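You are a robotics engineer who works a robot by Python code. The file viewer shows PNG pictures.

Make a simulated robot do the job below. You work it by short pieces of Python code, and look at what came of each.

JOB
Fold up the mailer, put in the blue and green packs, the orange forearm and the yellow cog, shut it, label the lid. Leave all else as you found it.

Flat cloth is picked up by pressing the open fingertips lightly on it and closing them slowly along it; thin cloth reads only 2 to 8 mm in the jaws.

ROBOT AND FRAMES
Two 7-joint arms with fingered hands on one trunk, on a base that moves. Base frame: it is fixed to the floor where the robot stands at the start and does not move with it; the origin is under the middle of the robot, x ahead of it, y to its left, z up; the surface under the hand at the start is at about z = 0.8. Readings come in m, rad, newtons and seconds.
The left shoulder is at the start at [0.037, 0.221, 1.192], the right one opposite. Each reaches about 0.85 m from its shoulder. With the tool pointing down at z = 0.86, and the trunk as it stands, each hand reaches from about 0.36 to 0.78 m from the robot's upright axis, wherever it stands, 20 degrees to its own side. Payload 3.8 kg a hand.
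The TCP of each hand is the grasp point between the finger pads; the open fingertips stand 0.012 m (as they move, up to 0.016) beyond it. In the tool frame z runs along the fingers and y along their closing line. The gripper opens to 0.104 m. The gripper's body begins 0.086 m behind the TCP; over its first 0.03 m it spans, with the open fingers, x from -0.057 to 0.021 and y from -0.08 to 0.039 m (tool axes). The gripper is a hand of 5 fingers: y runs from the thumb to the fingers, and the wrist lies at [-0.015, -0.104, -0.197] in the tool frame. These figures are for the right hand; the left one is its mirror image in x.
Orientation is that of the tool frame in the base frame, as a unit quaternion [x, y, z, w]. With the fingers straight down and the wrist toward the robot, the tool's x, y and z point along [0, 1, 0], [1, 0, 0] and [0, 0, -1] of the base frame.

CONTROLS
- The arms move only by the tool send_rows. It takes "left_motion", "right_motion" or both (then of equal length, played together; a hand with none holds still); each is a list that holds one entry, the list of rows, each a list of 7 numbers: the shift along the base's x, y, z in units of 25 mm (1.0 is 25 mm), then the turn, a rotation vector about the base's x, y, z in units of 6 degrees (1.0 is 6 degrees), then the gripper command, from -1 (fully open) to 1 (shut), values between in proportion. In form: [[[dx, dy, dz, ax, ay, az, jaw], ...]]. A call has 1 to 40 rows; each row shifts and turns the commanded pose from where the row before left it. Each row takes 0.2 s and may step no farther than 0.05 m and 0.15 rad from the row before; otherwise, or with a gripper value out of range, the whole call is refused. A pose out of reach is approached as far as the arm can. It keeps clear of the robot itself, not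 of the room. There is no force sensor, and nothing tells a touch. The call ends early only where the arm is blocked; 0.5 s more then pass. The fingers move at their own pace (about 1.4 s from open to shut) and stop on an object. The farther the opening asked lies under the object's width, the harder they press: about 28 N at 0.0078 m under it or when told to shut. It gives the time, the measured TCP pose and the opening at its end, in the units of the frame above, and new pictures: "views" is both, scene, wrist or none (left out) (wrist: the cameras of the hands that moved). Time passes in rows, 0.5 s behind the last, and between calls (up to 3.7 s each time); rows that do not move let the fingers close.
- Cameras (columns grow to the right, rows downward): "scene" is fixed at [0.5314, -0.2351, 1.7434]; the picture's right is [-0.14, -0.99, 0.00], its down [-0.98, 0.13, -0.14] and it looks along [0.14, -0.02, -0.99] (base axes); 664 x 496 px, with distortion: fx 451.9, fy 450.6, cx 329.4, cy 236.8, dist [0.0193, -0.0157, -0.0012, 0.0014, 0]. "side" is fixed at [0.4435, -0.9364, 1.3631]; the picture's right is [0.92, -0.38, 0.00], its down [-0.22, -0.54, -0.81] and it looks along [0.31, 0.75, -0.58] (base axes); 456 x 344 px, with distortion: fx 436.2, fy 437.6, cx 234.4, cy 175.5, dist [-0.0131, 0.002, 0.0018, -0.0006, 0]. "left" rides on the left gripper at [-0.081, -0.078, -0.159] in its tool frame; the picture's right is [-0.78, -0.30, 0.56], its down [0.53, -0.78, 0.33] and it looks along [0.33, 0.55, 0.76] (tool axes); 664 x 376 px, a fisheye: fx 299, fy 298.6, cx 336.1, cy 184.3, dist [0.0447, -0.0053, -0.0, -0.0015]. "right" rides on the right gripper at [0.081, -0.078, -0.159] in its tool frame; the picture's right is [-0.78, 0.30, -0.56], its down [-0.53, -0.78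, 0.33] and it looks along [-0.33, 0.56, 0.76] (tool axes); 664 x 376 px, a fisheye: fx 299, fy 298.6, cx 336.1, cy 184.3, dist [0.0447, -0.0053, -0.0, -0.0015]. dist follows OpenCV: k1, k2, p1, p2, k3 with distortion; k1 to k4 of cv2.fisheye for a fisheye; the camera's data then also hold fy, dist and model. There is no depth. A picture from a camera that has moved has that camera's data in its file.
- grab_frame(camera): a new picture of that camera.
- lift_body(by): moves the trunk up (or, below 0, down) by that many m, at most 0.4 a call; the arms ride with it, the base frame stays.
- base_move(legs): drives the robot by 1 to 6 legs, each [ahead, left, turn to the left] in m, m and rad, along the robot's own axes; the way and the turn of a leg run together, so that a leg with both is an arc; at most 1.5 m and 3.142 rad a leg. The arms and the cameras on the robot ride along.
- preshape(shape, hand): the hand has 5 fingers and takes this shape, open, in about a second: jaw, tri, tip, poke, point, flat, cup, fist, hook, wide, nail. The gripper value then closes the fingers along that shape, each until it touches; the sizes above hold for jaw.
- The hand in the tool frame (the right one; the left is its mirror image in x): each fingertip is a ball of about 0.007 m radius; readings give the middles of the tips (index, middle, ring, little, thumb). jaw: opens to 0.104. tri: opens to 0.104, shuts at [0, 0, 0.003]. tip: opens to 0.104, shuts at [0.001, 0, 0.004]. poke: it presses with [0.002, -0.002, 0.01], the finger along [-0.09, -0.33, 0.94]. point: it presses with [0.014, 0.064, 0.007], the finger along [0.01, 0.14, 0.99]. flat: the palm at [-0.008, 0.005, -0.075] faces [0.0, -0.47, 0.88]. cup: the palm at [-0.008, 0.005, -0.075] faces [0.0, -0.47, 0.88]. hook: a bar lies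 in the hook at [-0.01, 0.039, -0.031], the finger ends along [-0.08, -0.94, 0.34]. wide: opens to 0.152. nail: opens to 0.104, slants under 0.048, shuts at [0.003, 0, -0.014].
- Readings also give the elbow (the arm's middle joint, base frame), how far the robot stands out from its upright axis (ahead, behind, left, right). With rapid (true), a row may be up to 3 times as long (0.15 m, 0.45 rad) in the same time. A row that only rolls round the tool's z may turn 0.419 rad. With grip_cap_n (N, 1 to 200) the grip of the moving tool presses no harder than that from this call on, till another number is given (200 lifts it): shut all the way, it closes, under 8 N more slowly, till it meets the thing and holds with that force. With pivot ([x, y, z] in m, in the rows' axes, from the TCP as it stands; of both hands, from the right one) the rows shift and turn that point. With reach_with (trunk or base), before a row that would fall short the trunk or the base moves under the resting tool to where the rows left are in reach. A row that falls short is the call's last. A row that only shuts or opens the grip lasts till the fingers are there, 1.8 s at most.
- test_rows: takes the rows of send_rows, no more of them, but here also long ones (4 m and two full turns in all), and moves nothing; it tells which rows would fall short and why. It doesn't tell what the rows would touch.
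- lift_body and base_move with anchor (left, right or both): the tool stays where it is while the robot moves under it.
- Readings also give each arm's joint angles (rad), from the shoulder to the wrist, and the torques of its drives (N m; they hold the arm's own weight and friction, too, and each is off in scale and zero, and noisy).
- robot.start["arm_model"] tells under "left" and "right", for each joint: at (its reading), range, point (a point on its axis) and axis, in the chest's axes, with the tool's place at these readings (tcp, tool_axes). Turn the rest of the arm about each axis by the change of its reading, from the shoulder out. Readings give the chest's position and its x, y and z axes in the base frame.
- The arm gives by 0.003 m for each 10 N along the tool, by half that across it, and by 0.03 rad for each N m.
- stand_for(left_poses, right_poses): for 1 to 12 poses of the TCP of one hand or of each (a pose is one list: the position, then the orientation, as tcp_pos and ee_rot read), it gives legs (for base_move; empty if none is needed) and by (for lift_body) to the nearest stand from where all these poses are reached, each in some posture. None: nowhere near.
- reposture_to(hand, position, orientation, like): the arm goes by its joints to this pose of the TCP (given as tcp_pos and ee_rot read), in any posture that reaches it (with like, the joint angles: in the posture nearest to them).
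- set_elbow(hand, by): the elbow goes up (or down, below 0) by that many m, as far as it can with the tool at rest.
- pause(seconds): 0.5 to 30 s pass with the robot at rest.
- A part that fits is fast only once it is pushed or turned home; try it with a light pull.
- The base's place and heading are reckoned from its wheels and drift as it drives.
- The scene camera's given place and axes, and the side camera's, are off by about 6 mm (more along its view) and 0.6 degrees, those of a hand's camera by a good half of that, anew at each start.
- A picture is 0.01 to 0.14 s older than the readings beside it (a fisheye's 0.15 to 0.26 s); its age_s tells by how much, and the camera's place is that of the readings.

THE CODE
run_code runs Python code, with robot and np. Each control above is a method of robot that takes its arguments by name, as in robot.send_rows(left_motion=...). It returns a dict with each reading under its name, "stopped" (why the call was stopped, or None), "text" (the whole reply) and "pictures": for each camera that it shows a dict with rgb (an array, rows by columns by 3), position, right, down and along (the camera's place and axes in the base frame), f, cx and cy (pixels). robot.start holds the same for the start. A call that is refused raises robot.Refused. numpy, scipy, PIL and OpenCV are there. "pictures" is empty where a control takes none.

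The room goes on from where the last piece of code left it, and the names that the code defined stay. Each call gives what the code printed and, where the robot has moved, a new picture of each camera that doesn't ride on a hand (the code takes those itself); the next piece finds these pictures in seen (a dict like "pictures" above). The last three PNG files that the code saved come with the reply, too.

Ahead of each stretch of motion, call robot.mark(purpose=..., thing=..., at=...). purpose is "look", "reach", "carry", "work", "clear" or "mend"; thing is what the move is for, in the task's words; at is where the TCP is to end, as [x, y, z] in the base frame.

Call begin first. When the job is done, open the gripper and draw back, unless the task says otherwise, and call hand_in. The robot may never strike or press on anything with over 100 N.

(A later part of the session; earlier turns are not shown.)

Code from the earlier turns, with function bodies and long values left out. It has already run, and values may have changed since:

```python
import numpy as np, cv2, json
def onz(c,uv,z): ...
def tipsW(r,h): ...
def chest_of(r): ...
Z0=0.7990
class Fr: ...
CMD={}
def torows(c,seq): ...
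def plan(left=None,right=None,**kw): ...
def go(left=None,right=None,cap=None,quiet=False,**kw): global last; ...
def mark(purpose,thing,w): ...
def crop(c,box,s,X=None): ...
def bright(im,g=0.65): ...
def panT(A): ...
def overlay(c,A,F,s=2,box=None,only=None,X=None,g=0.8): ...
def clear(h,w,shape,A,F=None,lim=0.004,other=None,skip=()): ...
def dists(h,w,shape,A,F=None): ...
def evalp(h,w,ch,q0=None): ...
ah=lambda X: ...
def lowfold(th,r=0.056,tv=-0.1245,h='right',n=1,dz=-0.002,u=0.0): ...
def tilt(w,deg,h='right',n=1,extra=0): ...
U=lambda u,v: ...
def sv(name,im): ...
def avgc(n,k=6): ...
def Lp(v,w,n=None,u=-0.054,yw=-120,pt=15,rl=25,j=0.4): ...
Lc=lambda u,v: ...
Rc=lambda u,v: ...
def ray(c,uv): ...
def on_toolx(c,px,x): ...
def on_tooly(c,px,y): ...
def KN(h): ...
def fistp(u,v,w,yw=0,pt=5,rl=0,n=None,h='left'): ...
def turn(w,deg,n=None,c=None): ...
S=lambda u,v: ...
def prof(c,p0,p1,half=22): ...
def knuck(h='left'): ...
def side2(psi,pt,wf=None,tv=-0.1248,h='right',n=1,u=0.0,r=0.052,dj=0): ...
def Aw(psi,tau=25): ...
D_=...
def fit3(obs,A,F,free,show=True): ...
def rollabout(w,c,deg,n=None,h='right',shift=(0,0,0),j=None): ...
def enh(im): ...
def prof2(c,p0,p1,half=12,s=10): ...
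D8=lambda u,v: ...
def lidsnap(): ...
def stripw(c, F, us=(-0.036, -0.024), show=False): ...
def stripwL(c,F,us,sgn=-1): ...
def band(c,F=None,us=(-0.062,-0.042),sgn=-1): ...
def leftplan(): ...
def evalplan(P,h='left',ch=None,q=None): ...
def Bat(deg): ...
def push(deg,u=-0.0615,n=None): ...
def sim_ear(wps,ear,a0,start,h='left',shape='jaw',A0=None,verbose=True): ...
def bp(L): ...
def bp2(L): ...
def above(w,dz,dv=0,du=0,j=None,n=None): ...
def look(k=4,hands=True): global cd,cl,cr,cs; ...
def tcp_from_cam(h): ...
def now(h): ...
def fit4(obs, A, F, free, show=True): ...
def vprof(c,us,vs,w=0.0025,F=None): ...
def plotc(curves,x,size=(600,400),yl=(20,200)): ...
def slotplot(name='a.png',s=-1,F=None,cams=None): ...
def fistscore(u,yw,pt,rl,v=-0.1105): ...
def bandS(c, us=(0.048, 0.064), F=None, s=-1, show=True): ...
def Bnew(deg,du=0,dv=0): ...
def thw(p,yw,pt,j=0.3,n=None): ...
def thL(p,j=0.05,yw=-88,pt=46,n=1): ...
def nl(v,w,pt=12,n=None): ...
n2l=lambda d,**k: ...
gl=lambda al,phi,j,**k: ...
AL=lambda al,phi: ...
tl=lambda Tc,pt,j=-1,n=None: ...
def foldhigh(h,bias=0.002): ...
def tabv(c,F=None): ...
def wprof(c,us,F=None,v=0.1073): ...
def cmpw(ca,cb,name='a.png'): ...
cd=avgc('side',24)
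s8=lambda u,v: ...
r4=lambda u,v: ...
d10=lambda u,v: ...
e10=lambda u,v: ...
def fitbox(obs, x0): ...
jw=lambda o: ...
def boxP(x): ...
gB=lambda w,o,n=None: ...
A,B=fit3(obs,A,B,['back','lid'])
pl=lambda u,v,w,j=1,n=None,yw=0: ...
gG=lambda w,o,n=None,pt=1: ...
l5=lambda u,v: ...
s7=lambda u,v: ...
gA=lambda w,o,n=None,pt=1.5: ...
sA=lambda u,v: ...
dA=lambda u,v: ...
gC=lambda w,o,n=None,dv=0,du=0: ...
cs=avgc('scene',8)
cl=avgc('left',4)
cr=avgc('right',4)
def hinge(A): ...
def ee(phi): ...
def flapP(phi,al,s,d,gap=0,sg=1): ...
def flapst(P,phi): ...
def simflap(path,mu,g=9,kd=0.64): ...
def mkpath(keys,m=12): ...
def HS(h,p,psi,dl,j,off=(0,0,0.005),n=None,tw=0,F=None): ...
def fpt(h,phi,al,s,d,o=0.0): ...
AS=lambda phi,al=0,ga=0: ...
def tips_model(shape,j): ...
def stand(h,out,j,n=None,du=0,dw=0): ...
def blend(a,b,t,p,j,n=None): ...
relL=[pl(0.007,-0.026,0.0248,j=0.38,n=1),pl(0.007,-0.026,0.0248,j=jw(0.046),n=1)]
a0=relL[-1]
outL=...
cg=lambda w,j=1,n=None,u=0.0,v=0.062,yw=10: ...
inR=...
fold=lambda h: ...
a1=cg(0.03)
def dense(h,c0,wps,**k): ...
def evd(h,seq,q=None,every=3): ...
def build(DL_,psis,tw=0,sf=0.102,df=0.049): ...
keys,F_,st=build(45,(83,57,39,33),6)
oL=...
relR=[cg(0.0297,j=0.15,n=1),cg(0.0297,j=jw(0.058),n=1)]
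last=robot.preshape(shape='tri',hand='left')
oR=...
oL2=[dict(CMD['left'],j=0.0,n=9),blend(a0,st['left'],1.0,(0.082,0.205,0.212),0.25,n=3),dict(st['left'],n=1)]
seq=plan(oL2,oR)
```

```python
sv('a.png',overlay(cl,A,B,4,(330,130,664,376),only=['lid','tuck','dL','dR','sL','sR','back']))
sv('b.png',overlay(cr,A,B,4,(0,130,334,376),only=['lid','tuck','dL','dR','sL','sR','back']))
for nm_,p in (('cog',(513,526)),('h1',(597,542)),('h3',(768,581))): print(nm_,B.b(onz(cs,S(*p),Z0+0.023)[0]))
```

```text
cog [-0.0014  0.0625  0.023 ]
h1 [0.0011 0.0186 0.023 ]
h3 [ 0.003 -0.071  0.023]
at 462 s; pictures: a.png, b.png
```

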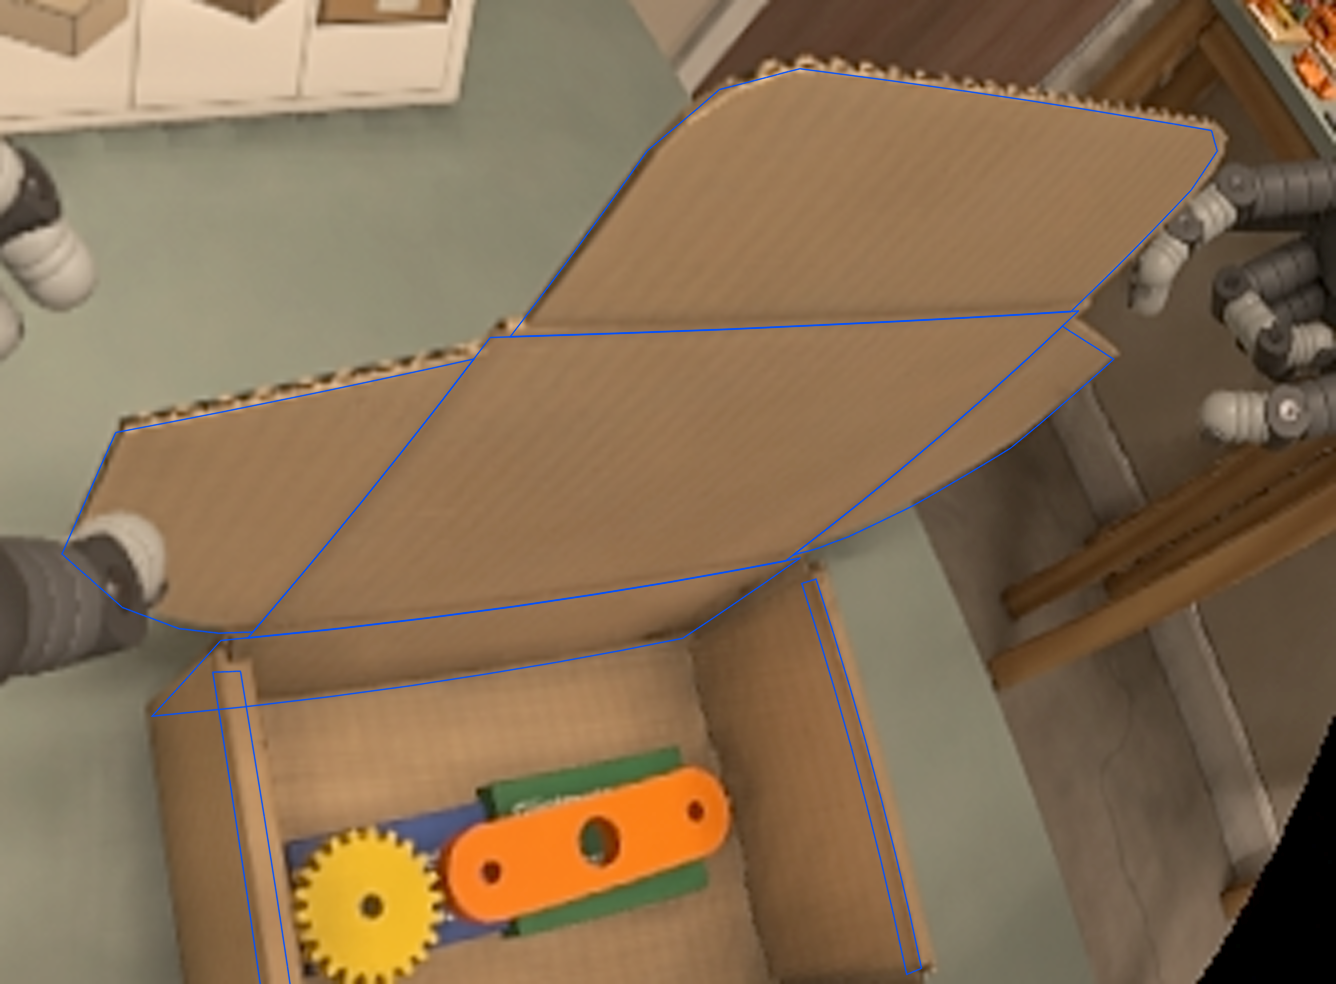

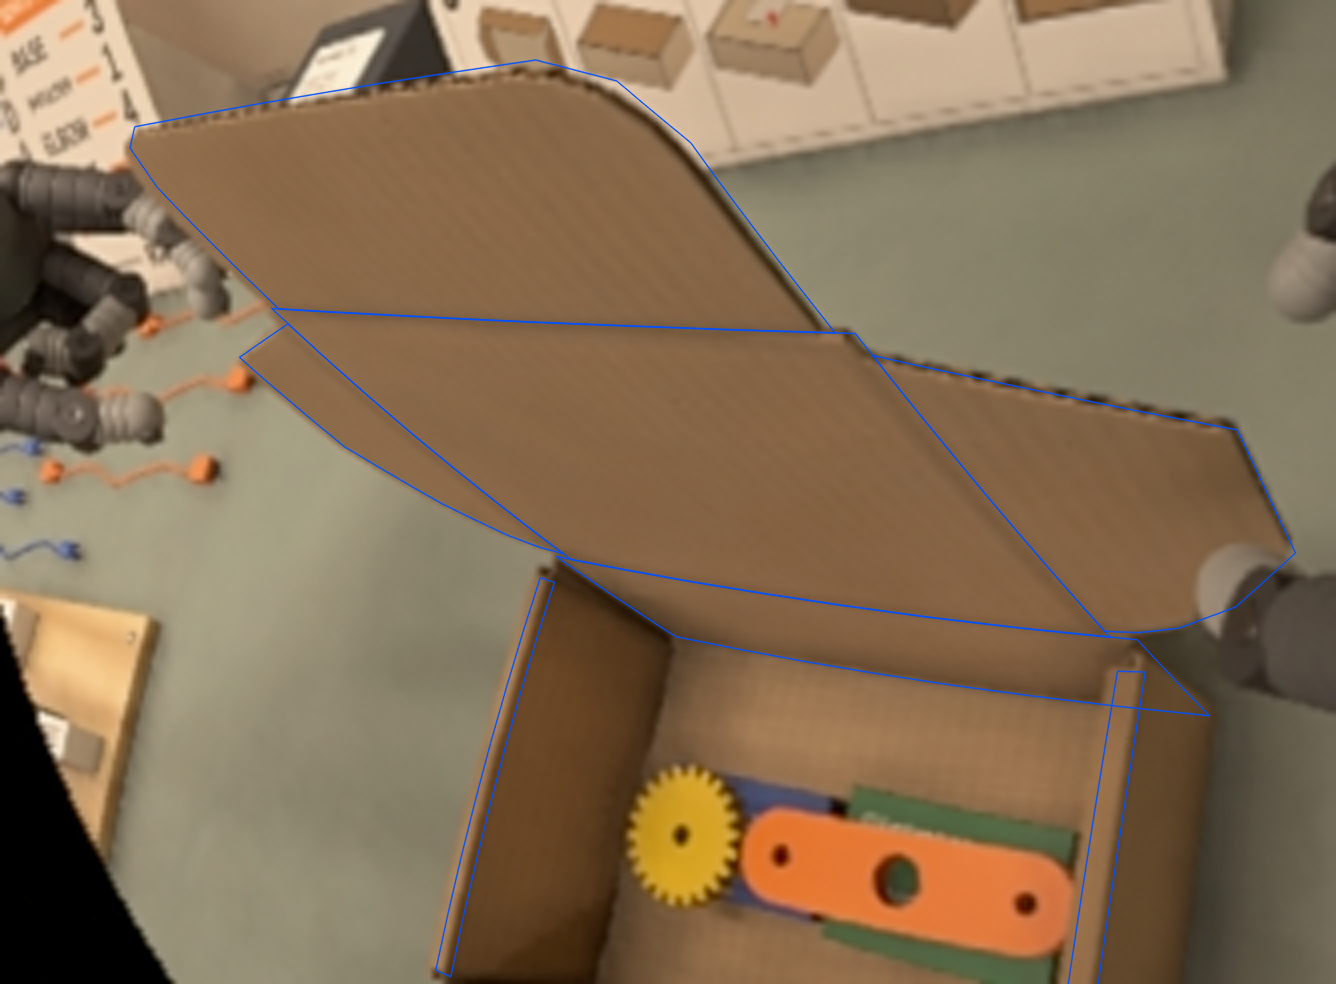

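```python
COR={'left':np.array([0.0012,0,0.001]),'right':np.array([0.0012,0,0.001])}
PS=lambda al: np.interp(al,[0,35,75,94],[83,57,39,33])
def fl(h,phi,al,j=1,n=1,sf=0.102,df=0.049,out=0,o=0.0,psi=None):
    w=HS(h,fpt(h,phi,al,sf,df,o)+COR[h],PS(al) if psi is None else psi,45,j,tw=6,n=n); w['p']=w['p']-out*w['R'][:,2]; return w
P={h:[fl(h,96.5,0,0.45,n=1,out=0.018),fl(h,96.5,0,0.65,n=1),fl(h,96.5,0,0.85,n=1),fl(h,96.5,0,1,n=1)] for h in ('left','right')}
mark('reach','mailer: dust flaps of the lid',P['right'][-1]); go(P['left'],P['right'],cap=6)
look(4)
```

```text
t 464.3 4 rows
left tri tcp [0.0913 0.1566 0.1793] ypr [ 15.1  -5.6 -44.9] err mm [-1.4 -0.4 -1.8] deg [-0.2 -0.3 -0.1] w 0.0073
   idx [0.0992 0.1503 0.1818] mid [0.0994 0.1626 0.1703] thumb [0.0844 0.155  0.1788] | tool idx [-0.0076, 0.0063, 0.0034] th [0.0005, -0.007, 0.0009]
   q [0.99, 0.824, -0.929, 1.719, 1.161, -0.808, 1.073] tau [14.18, 4.37, 7.53, 1.86, -0.11, 0.79, 0.06] elbow [-0.32  0.44  0.27]
right tri tcp [ 0.0915 -0.1574  0.1793] ypr [-15.2  -6.   44.9] err mm [-1.2 -0.4 -1.8] deg [ 0.2 -0.1  0.2] w 0.001
   idx [ 0.0981 -0.1503  0.1816] mid [ 0.097  -0.1618  0.1699] thumb [ 0.0836 -0.1538  0.1774] | tool idx [0.0077, 0.0049, 0.004] th [-0.0003, -0.0083, 0.0032]
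   q [0.487, 1.161, -0.449, 1.955, 1.136, -0.771, 1.187] tau [9.58, 11.66, 6.98, 1.66, -0.09, 0.85, -0.1] elbow [-0.3  -0.47  0.29]
at 464 s; pictures: scene, side, a.png, b.png, c.png
```

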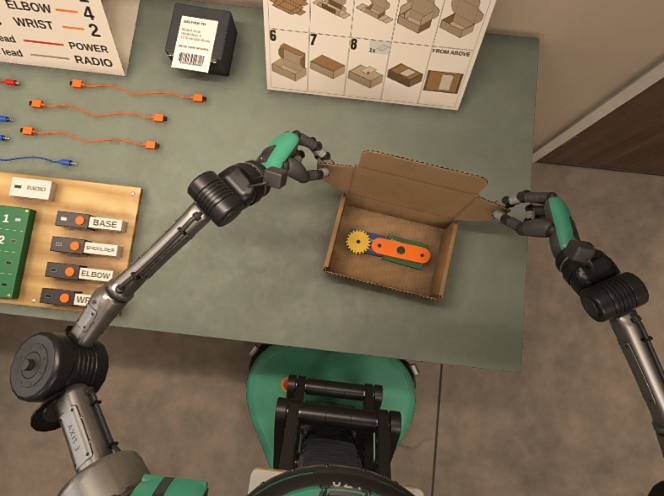

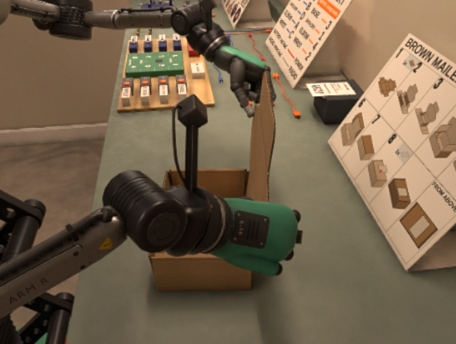

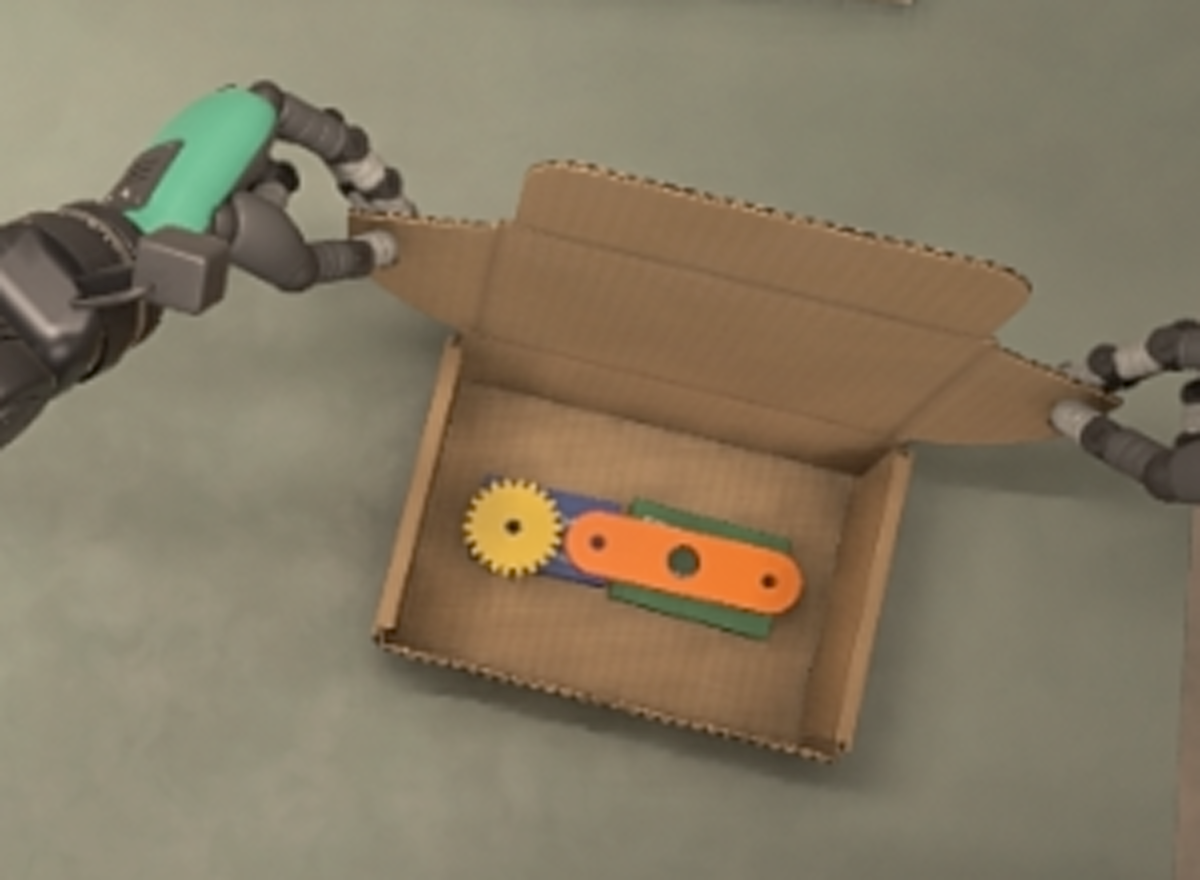

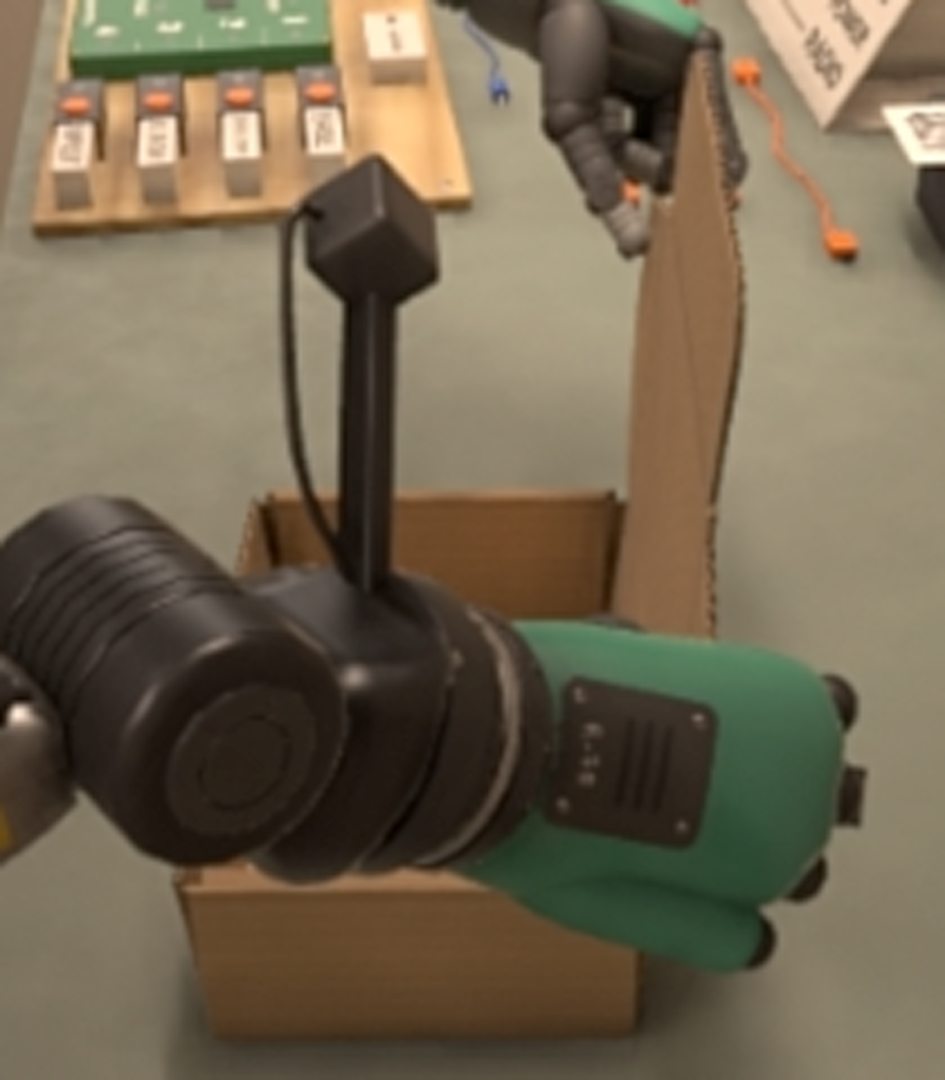

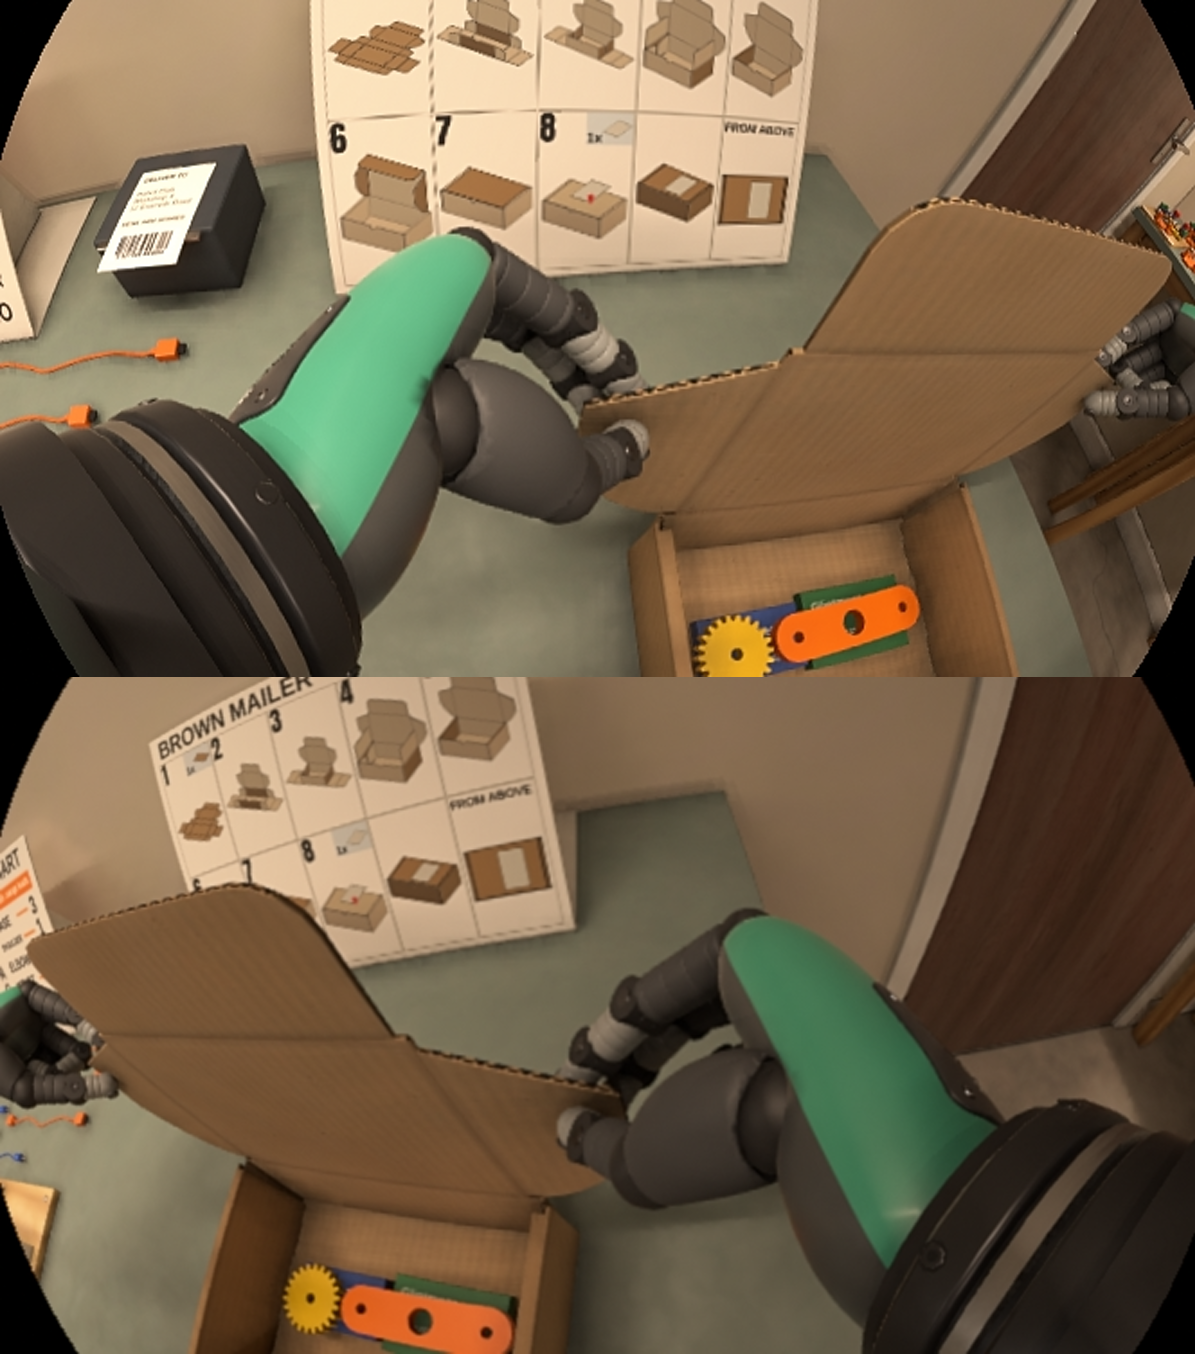

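```python
st1=[(95.5,10),(94,21),(92.5,32),(91,43),(89,54),(87,65),(85,75)]
P={h:[fl(h,p_,a_) for p_,a_ in st1] for h in ('left','right')}
mark('work','mailer: fold the dust flaps in',P['right'][-1]); go(P['left'],P['right'],cap=6)
look(4)
sv('b.png',overlay(cs,AS(85,75),B,4,(230,110,530,330),only=['lid','tuck','dL','dR','sL','sR']))
```

```text
t 466.2 7 rows
left tri tcp [0.0195 0.1235 0.1802] ypr [ 59.4  -5.4 -45.2] err mm [-3.3  4.1  2.9] deg [ 0.1 -0.6  0.3] w 0.0052
   idx [0.0307 0.1244 0.1838] mid [0.0235 0.1349 0.1713] thumb [0.0171 0.1183 0.1778] | tool idx [-0.0091, 0.0068, 0.0034] th [0.0013, -0.0055, 0.0027]
   q [0.833, 0.661, -1.012, 2.196, 0.148, -1.566, 2.246] tau [10.68, -1.23, 3.85, 4.07, 0.12, 1.33, -0.02] elbow [-0.32  0.4   0.23]
right tri tcp [ 0.0216 -0.1207  0.1811] ypr [-59.5  -5.6  45.3] err mm [-1.1 -1.3  3.8] deg [ 0.1 -0.6 -0.3] w 0.0002
   idx [ 0.033  -0.1216  0.1841] mid [ 0.0219 -0.1277  0.1719] thumb [ 0.0197 -0.1118  0.1808] | tool idx [0.0087, 0.0069, 0.0039] th [0.0018, -0.0084, 0.0031]
   q [0.428, 0.827, -0.613, 2.396, 0.056, -1.649, 2.232] tau [6.0, 3.87, 1.76, 1.86, 0.43, 0.41, -0.26] elbow [-0.3  -0.41  0.2 ]
at 466 s; pictures: scene, side, a.png, c.png, b.png
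```

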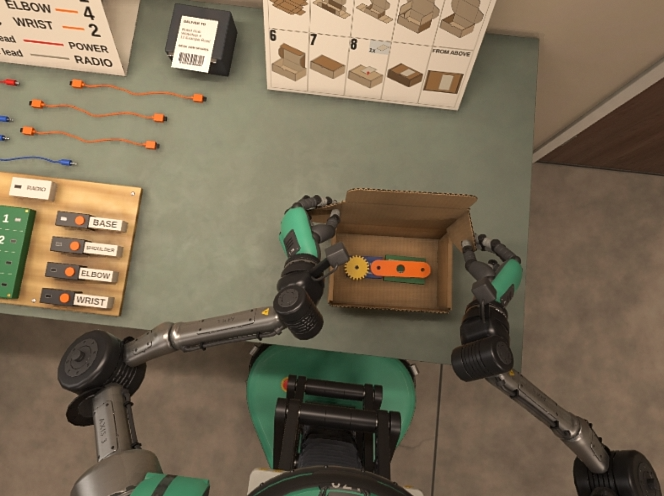

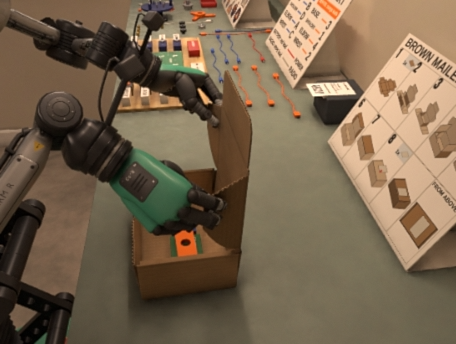

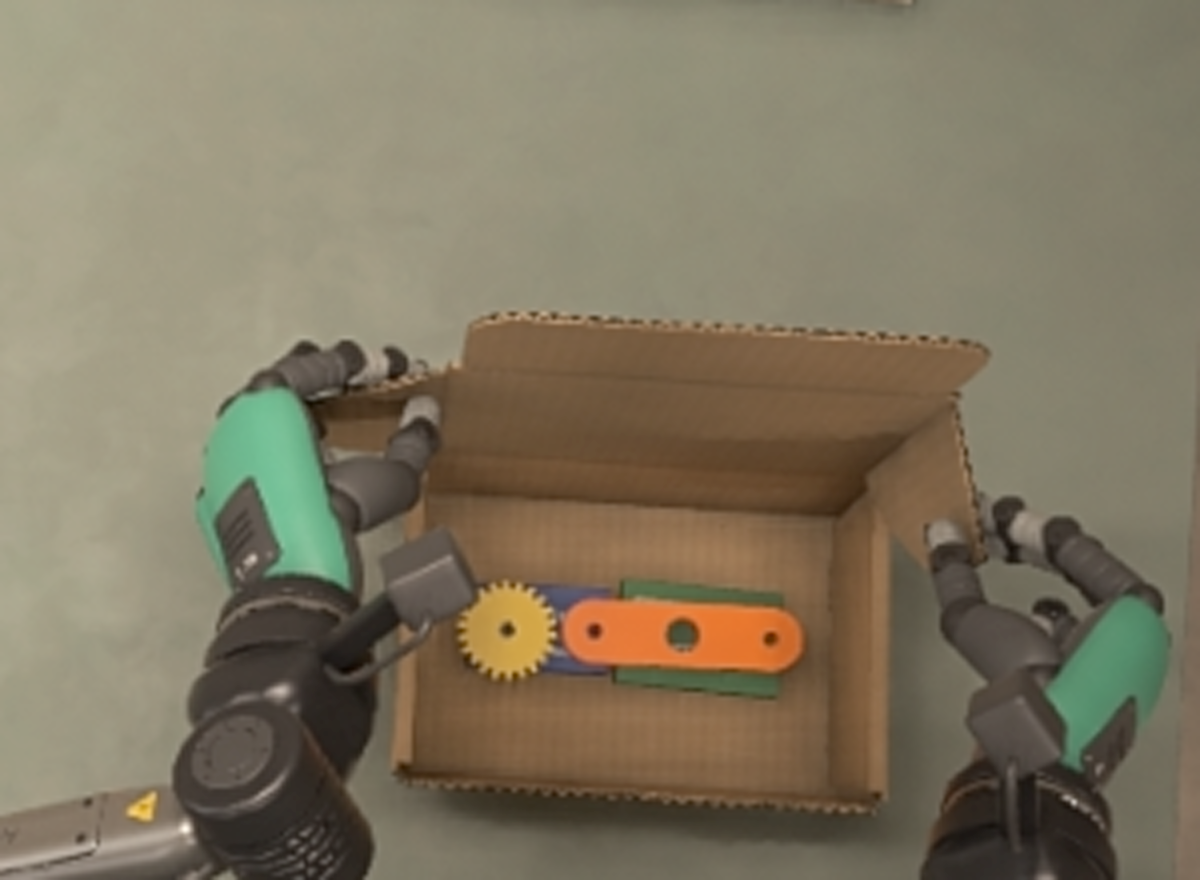

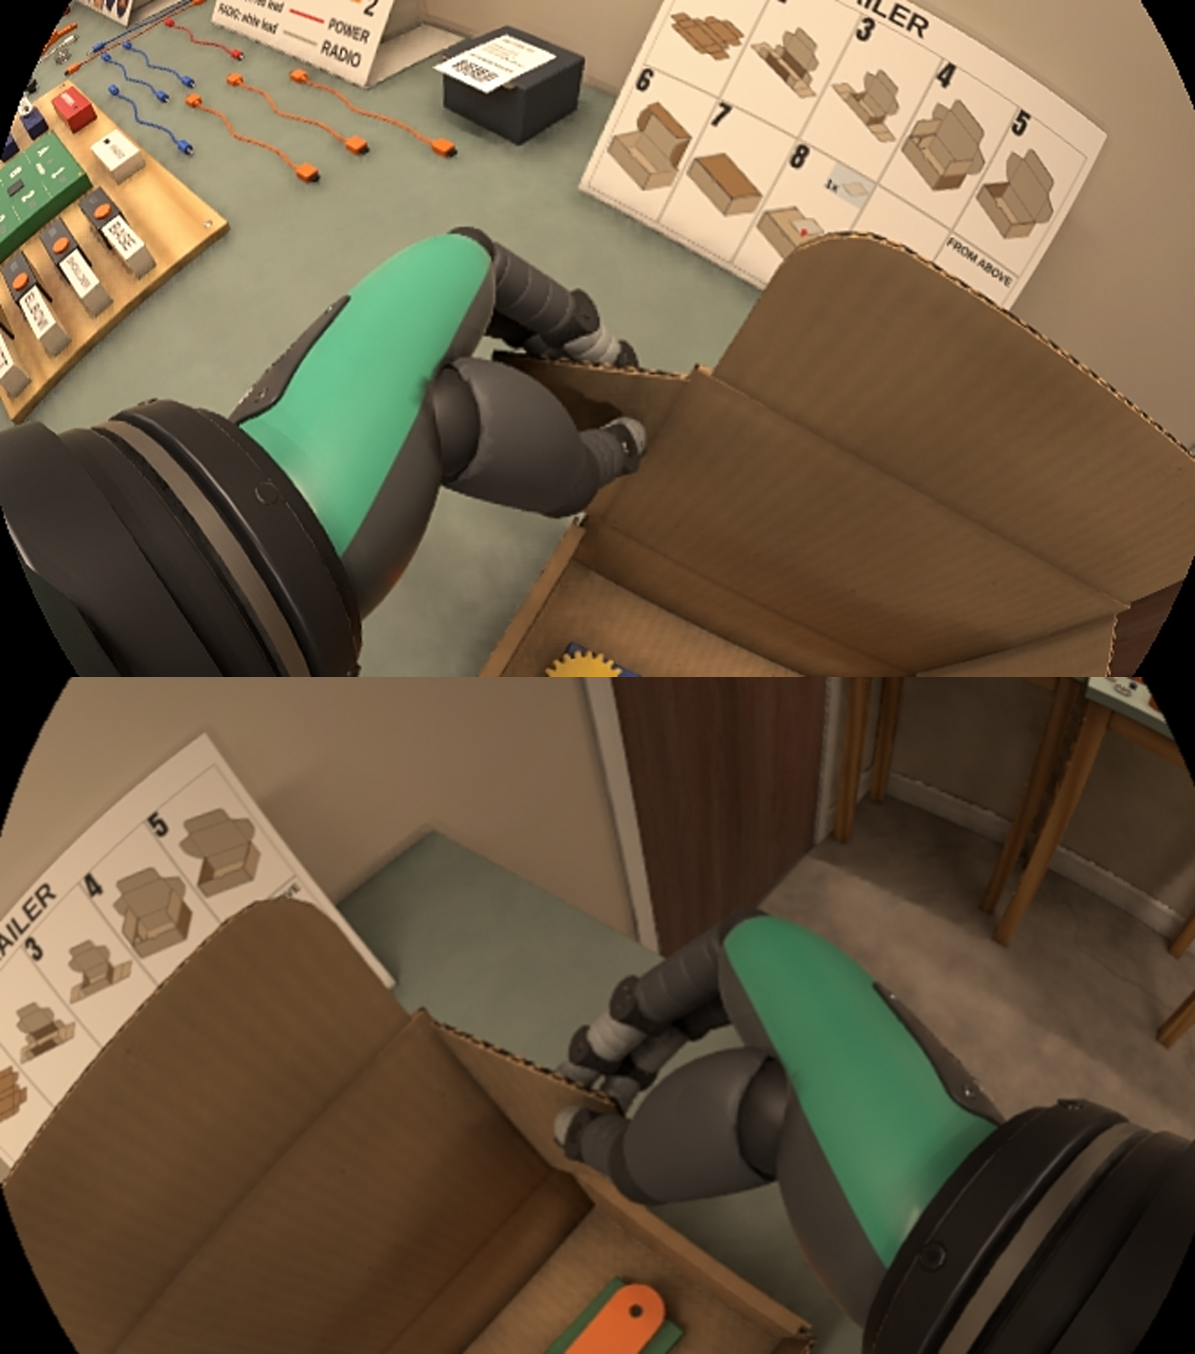

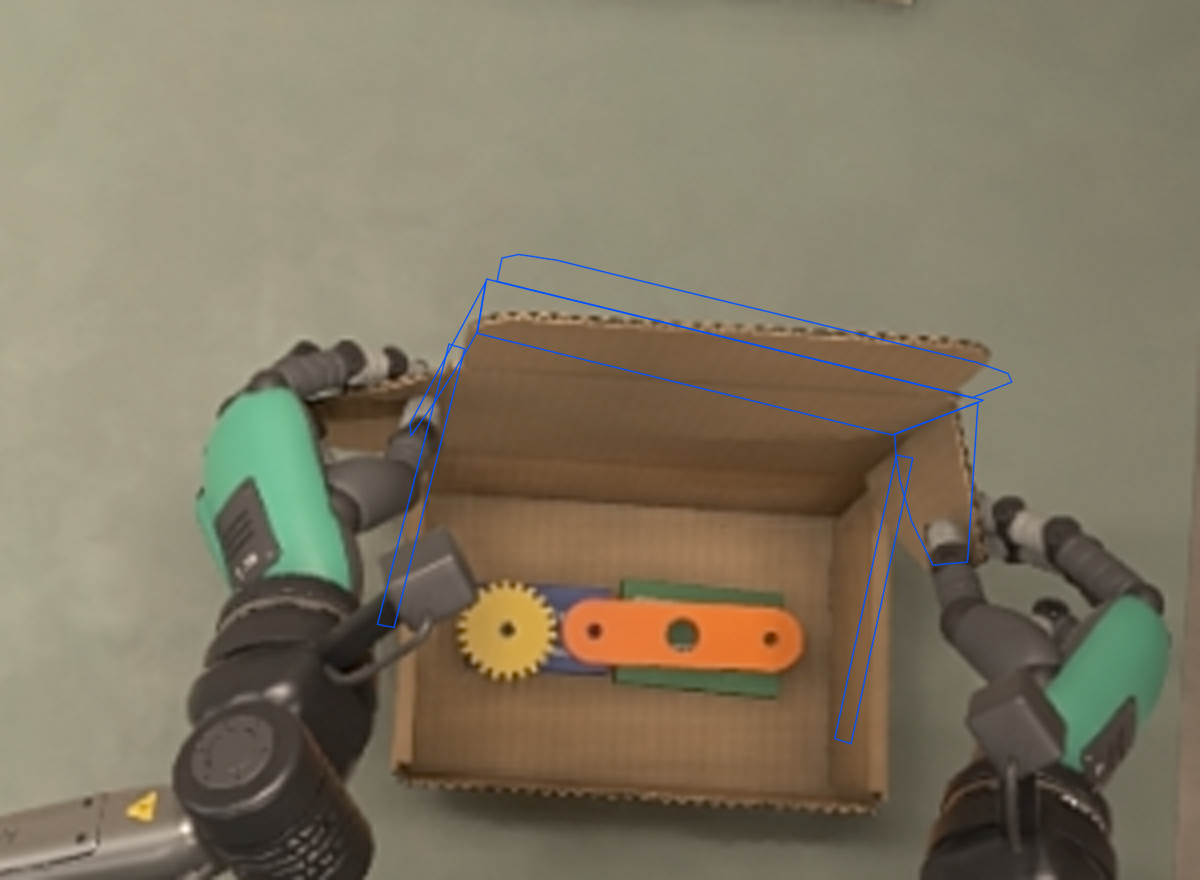

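```python
sv('a.png',bright(crop(cs,(290,175,490,325),6),0.8)); sv('b.png',bright(crop(cd,(110,60,320,310),4.5),0.8))
obs=[(cs,'oR',(-0.0755,-0.191),S(885,797)),(cs,'oL',(-0.0755,0.191),S(395,768)),(cs,'lid',(0.293,0.1045),S(452,365)),(cs,'lid',(0.293,-0.1045),S(958,393)),(cs,'dR',(0.2645,-0.17),S(985,555)),(cs,'dL',(0.2645,0.17),S(313,402)),
(cl,'lid',(0.293,0.1045),Lc(698,367)),(cl,'lid',(0.293,-0.1045),Lc(1129,605)),(cl,'dL',(0.2645,0.17),Lc(495,356)),(cl,'oL',(0.0755,0.191),Lc(578,520)),
(cr,'lid',(0.293,-0.1045),Rc(423,1010)),(cr,'dR',(0.2645,-0.17),Rc(613,1100)),(cr,'oR',(-0.0755,-0.191),Rc(812,1332)),(cr,'lid',(0.293,0.1045),Rc(4,1187))]
A2,F2=fit3(obs,dict(A,lid=5,dL=20,dR=70),Fr(B.w((-0.04,0,0))[:2],B.yaw+0.17),['lid','dL','dR']); print(B.b(F2.w((0,0,0))),np.degrees(F2.yaw-B.yaw))
sv('c.png',overlay(cs,A2,F2,4,(230,110,530,330),only=['lid','tuck','dL','dR','sL','sR','front']))
T=panT(A2)
for h,k in (('left','dL'),('right','dR')):
    Q=(F2.b(tipsW(last,h))-T[k][1])@T[k][0]; print(h,'(s,d,n)',np.round(np.c_[Q[:,0]-0.148,abs(Q[:,1])-0.1045,Q[:,2]][[0,1,4]]*1000,1))
```

```text
cen [ 0.5809 -0.3575] yaw -16.67 {'lid': -6.3, 'dL': 36.8, 'dR': 74.0} res [ -6.7   5.1  -5.5  -7.    4.3 -17.1   3.6  -4.8   0.1  -2.4   3.9  -2.9  22.8 -24.    0.4  -5.8  20.8   0.1   7.4  -9.1   1.3 -10.5  -7.2  -4.5   1.8  14.5
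  37.9  81. ]
[-0.0401 -0.0046  0.    ] 5.186755677920875
left (s,d,n) [[106.8  25.9   5.3]
 [ 93.3  37.    1.6]
 [ 98.1  29.6  18.4]]
right (s,d,n) [[103.1  43.   -7.1]
 [ 88.9  53.   -9.5]
 [ 97.4  51.    6.6]]
at 466 s; pictures: a.png, b.png, c.png
```

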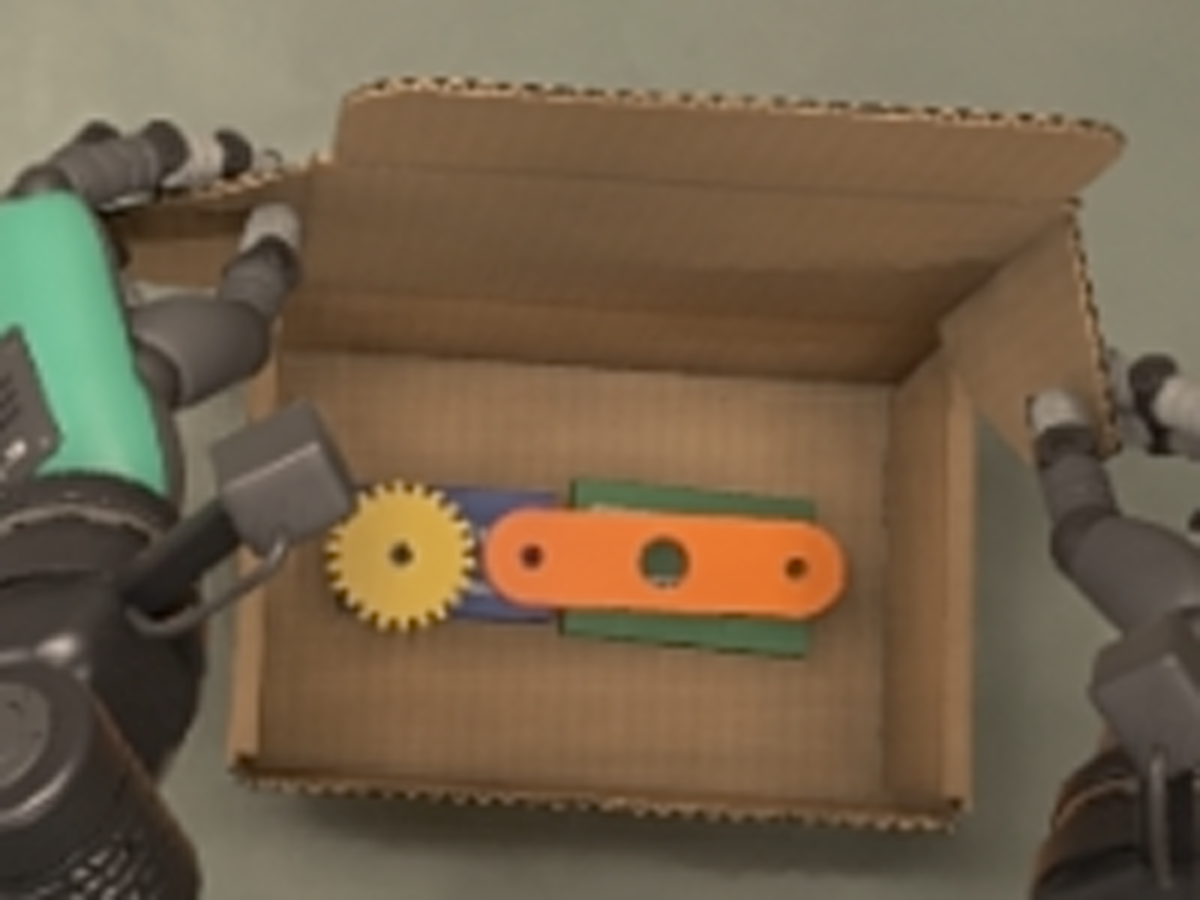

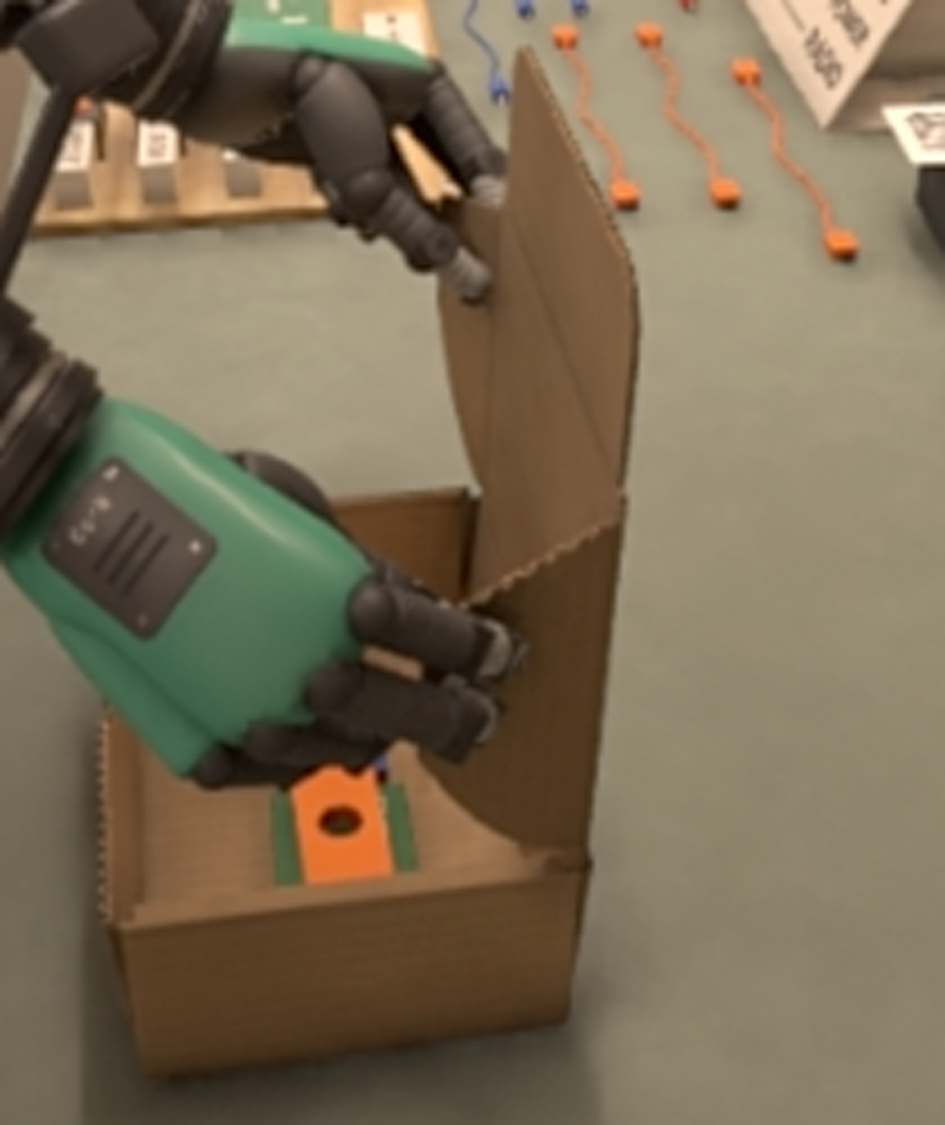

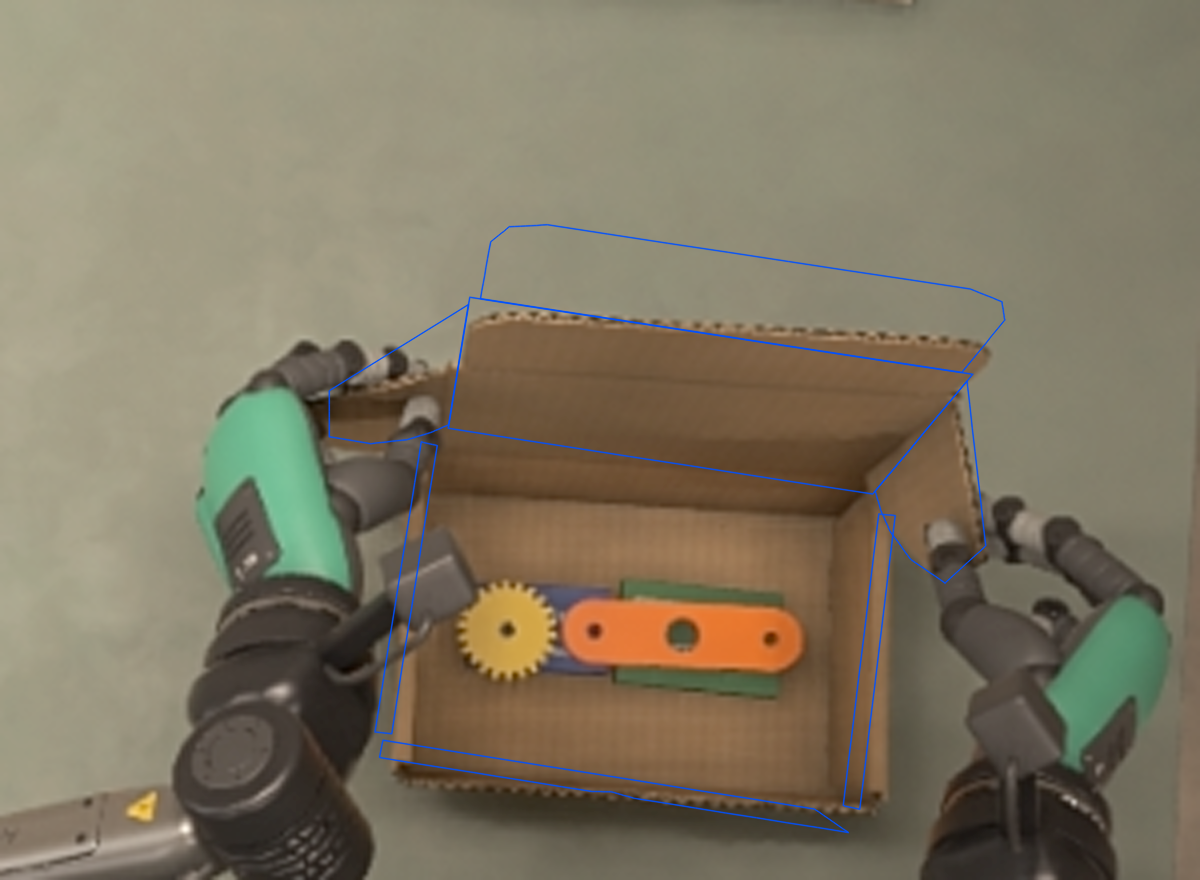

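```python
obs=obs[:-1]+[(cd,'oR',(-0.0755,-0.1165),D_(143,1074)),(cd,'oR',(0.0755,-0.1165),D_(570,1018)),(cd,'oR',(-0.0755,-0.191),D_(115,928)),(cd,'oR',(0.0755,-0.191),D_(590,868)),(cd,'lid',(0.293,-0.1045),D_(624,492)),(cd,'oL',(0.0755,0.191),D_(469,487))]
A2,F2=fit3(obs,dict(A,lid=5,dL=20,dR=70),Fr(B.w((-0.04,0,0))[:2],B.yaw+0.17),['lid','dL','dR','back','pitch','roll','h']); print(B.b(F2.w((0,0,0))),np.degrees(F2.yaw-B.yaw))
sv('c.png',overlay(cs,A2,F2,4,(230,110,530,330),only=['lid','tuck','dL','dR','sL','sR','front']))
def onflap(A_,F):
    T=panT(A_)
    for h,k in (('left','dL'),('right','dR')):
        Q=(F.b(tipsW(last,h))-T[k][1])@T[k][0]; print(h,'(s,d,n)',np.round(np.c_[Q[:,0]-0.148,abs(Q[:,1])-0.1045,Q[:,2]][[0,1,4]]*1000,1).tolist())
onflap(A2,F2)
for p in ((522,372),(250,342)): print('table edge',onz(cs,p,Z0)[0],F2.b(onz(cs,p,Z0)[0]))
```

```text
cen [ 0.5777 -0.3614] yaw -11.68 {'lid': 16.8, 'dL': 15.6, 'dR': 71.7, 'back': 74.4, 'pitch': 1.0, 'roll': -0.2, 'h': 0.0035} res [ 0.1  0.9 -0.5 -0.6 -0.5 -2.2  0.6 -0.7 -0.2 -0.8 -3.9 -0.2 -0.5 -0.3 -0.5  0.9 -0.8  0.1 -0.5 -1.7 -0.1 -1.2  1.1  0.5  2.3 -1.9  0.5  0.7  0.5  0.   1.3
 -0.2 -2.9  0.4  0.9  1.3  1.  -0.6]
[-0.0417 -0.0094  0.    ] 10.176391728499928
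left (s,d,n) [[109.6, 13.0, -4.2], [97.1, 25.7, -2.2], [103.6, 13.5, 10.7]]
right (s,d,n) [[109.2, 44.8, -6.1], [97.1, 57.5, -6.1], [106.0, 51.8, 8.9]]
table edge [ 0.3352 -0.6021  0.799 ] [-0.1888 -0.2848  0.    ]
table edge [ 0.4675 -0.0633  0.799 ] [-0.1682  0.2696  0.    ]
at 466 s; pictures: c.png
```

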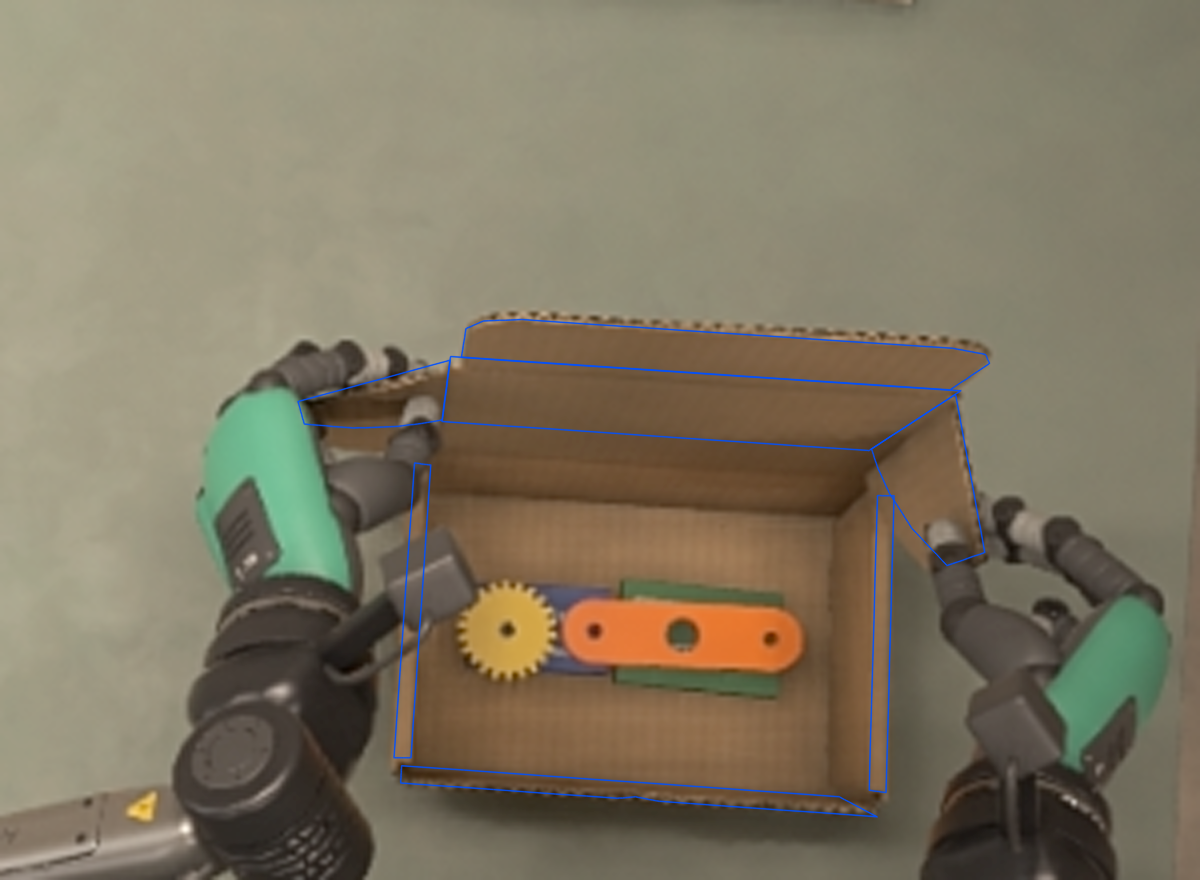

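```python
cl=avgc('left',12); cd=avgc('side',16); cr=avgc('right',8)
sv('a.png',bright(crop(cl,(255,175,405,325),7),0.6)); sv('b.png',np.hstack([bright(crop(cd,(175,85,240,190),9),0.6),bright(crop(cd,(195,200,260,305),9),0.6)]))
sv('c.png',bright(crop(cr,(255,195,405,345),7),0.6))
```

```text
at 466 s; pictures: a.png, b.png, c.png
```

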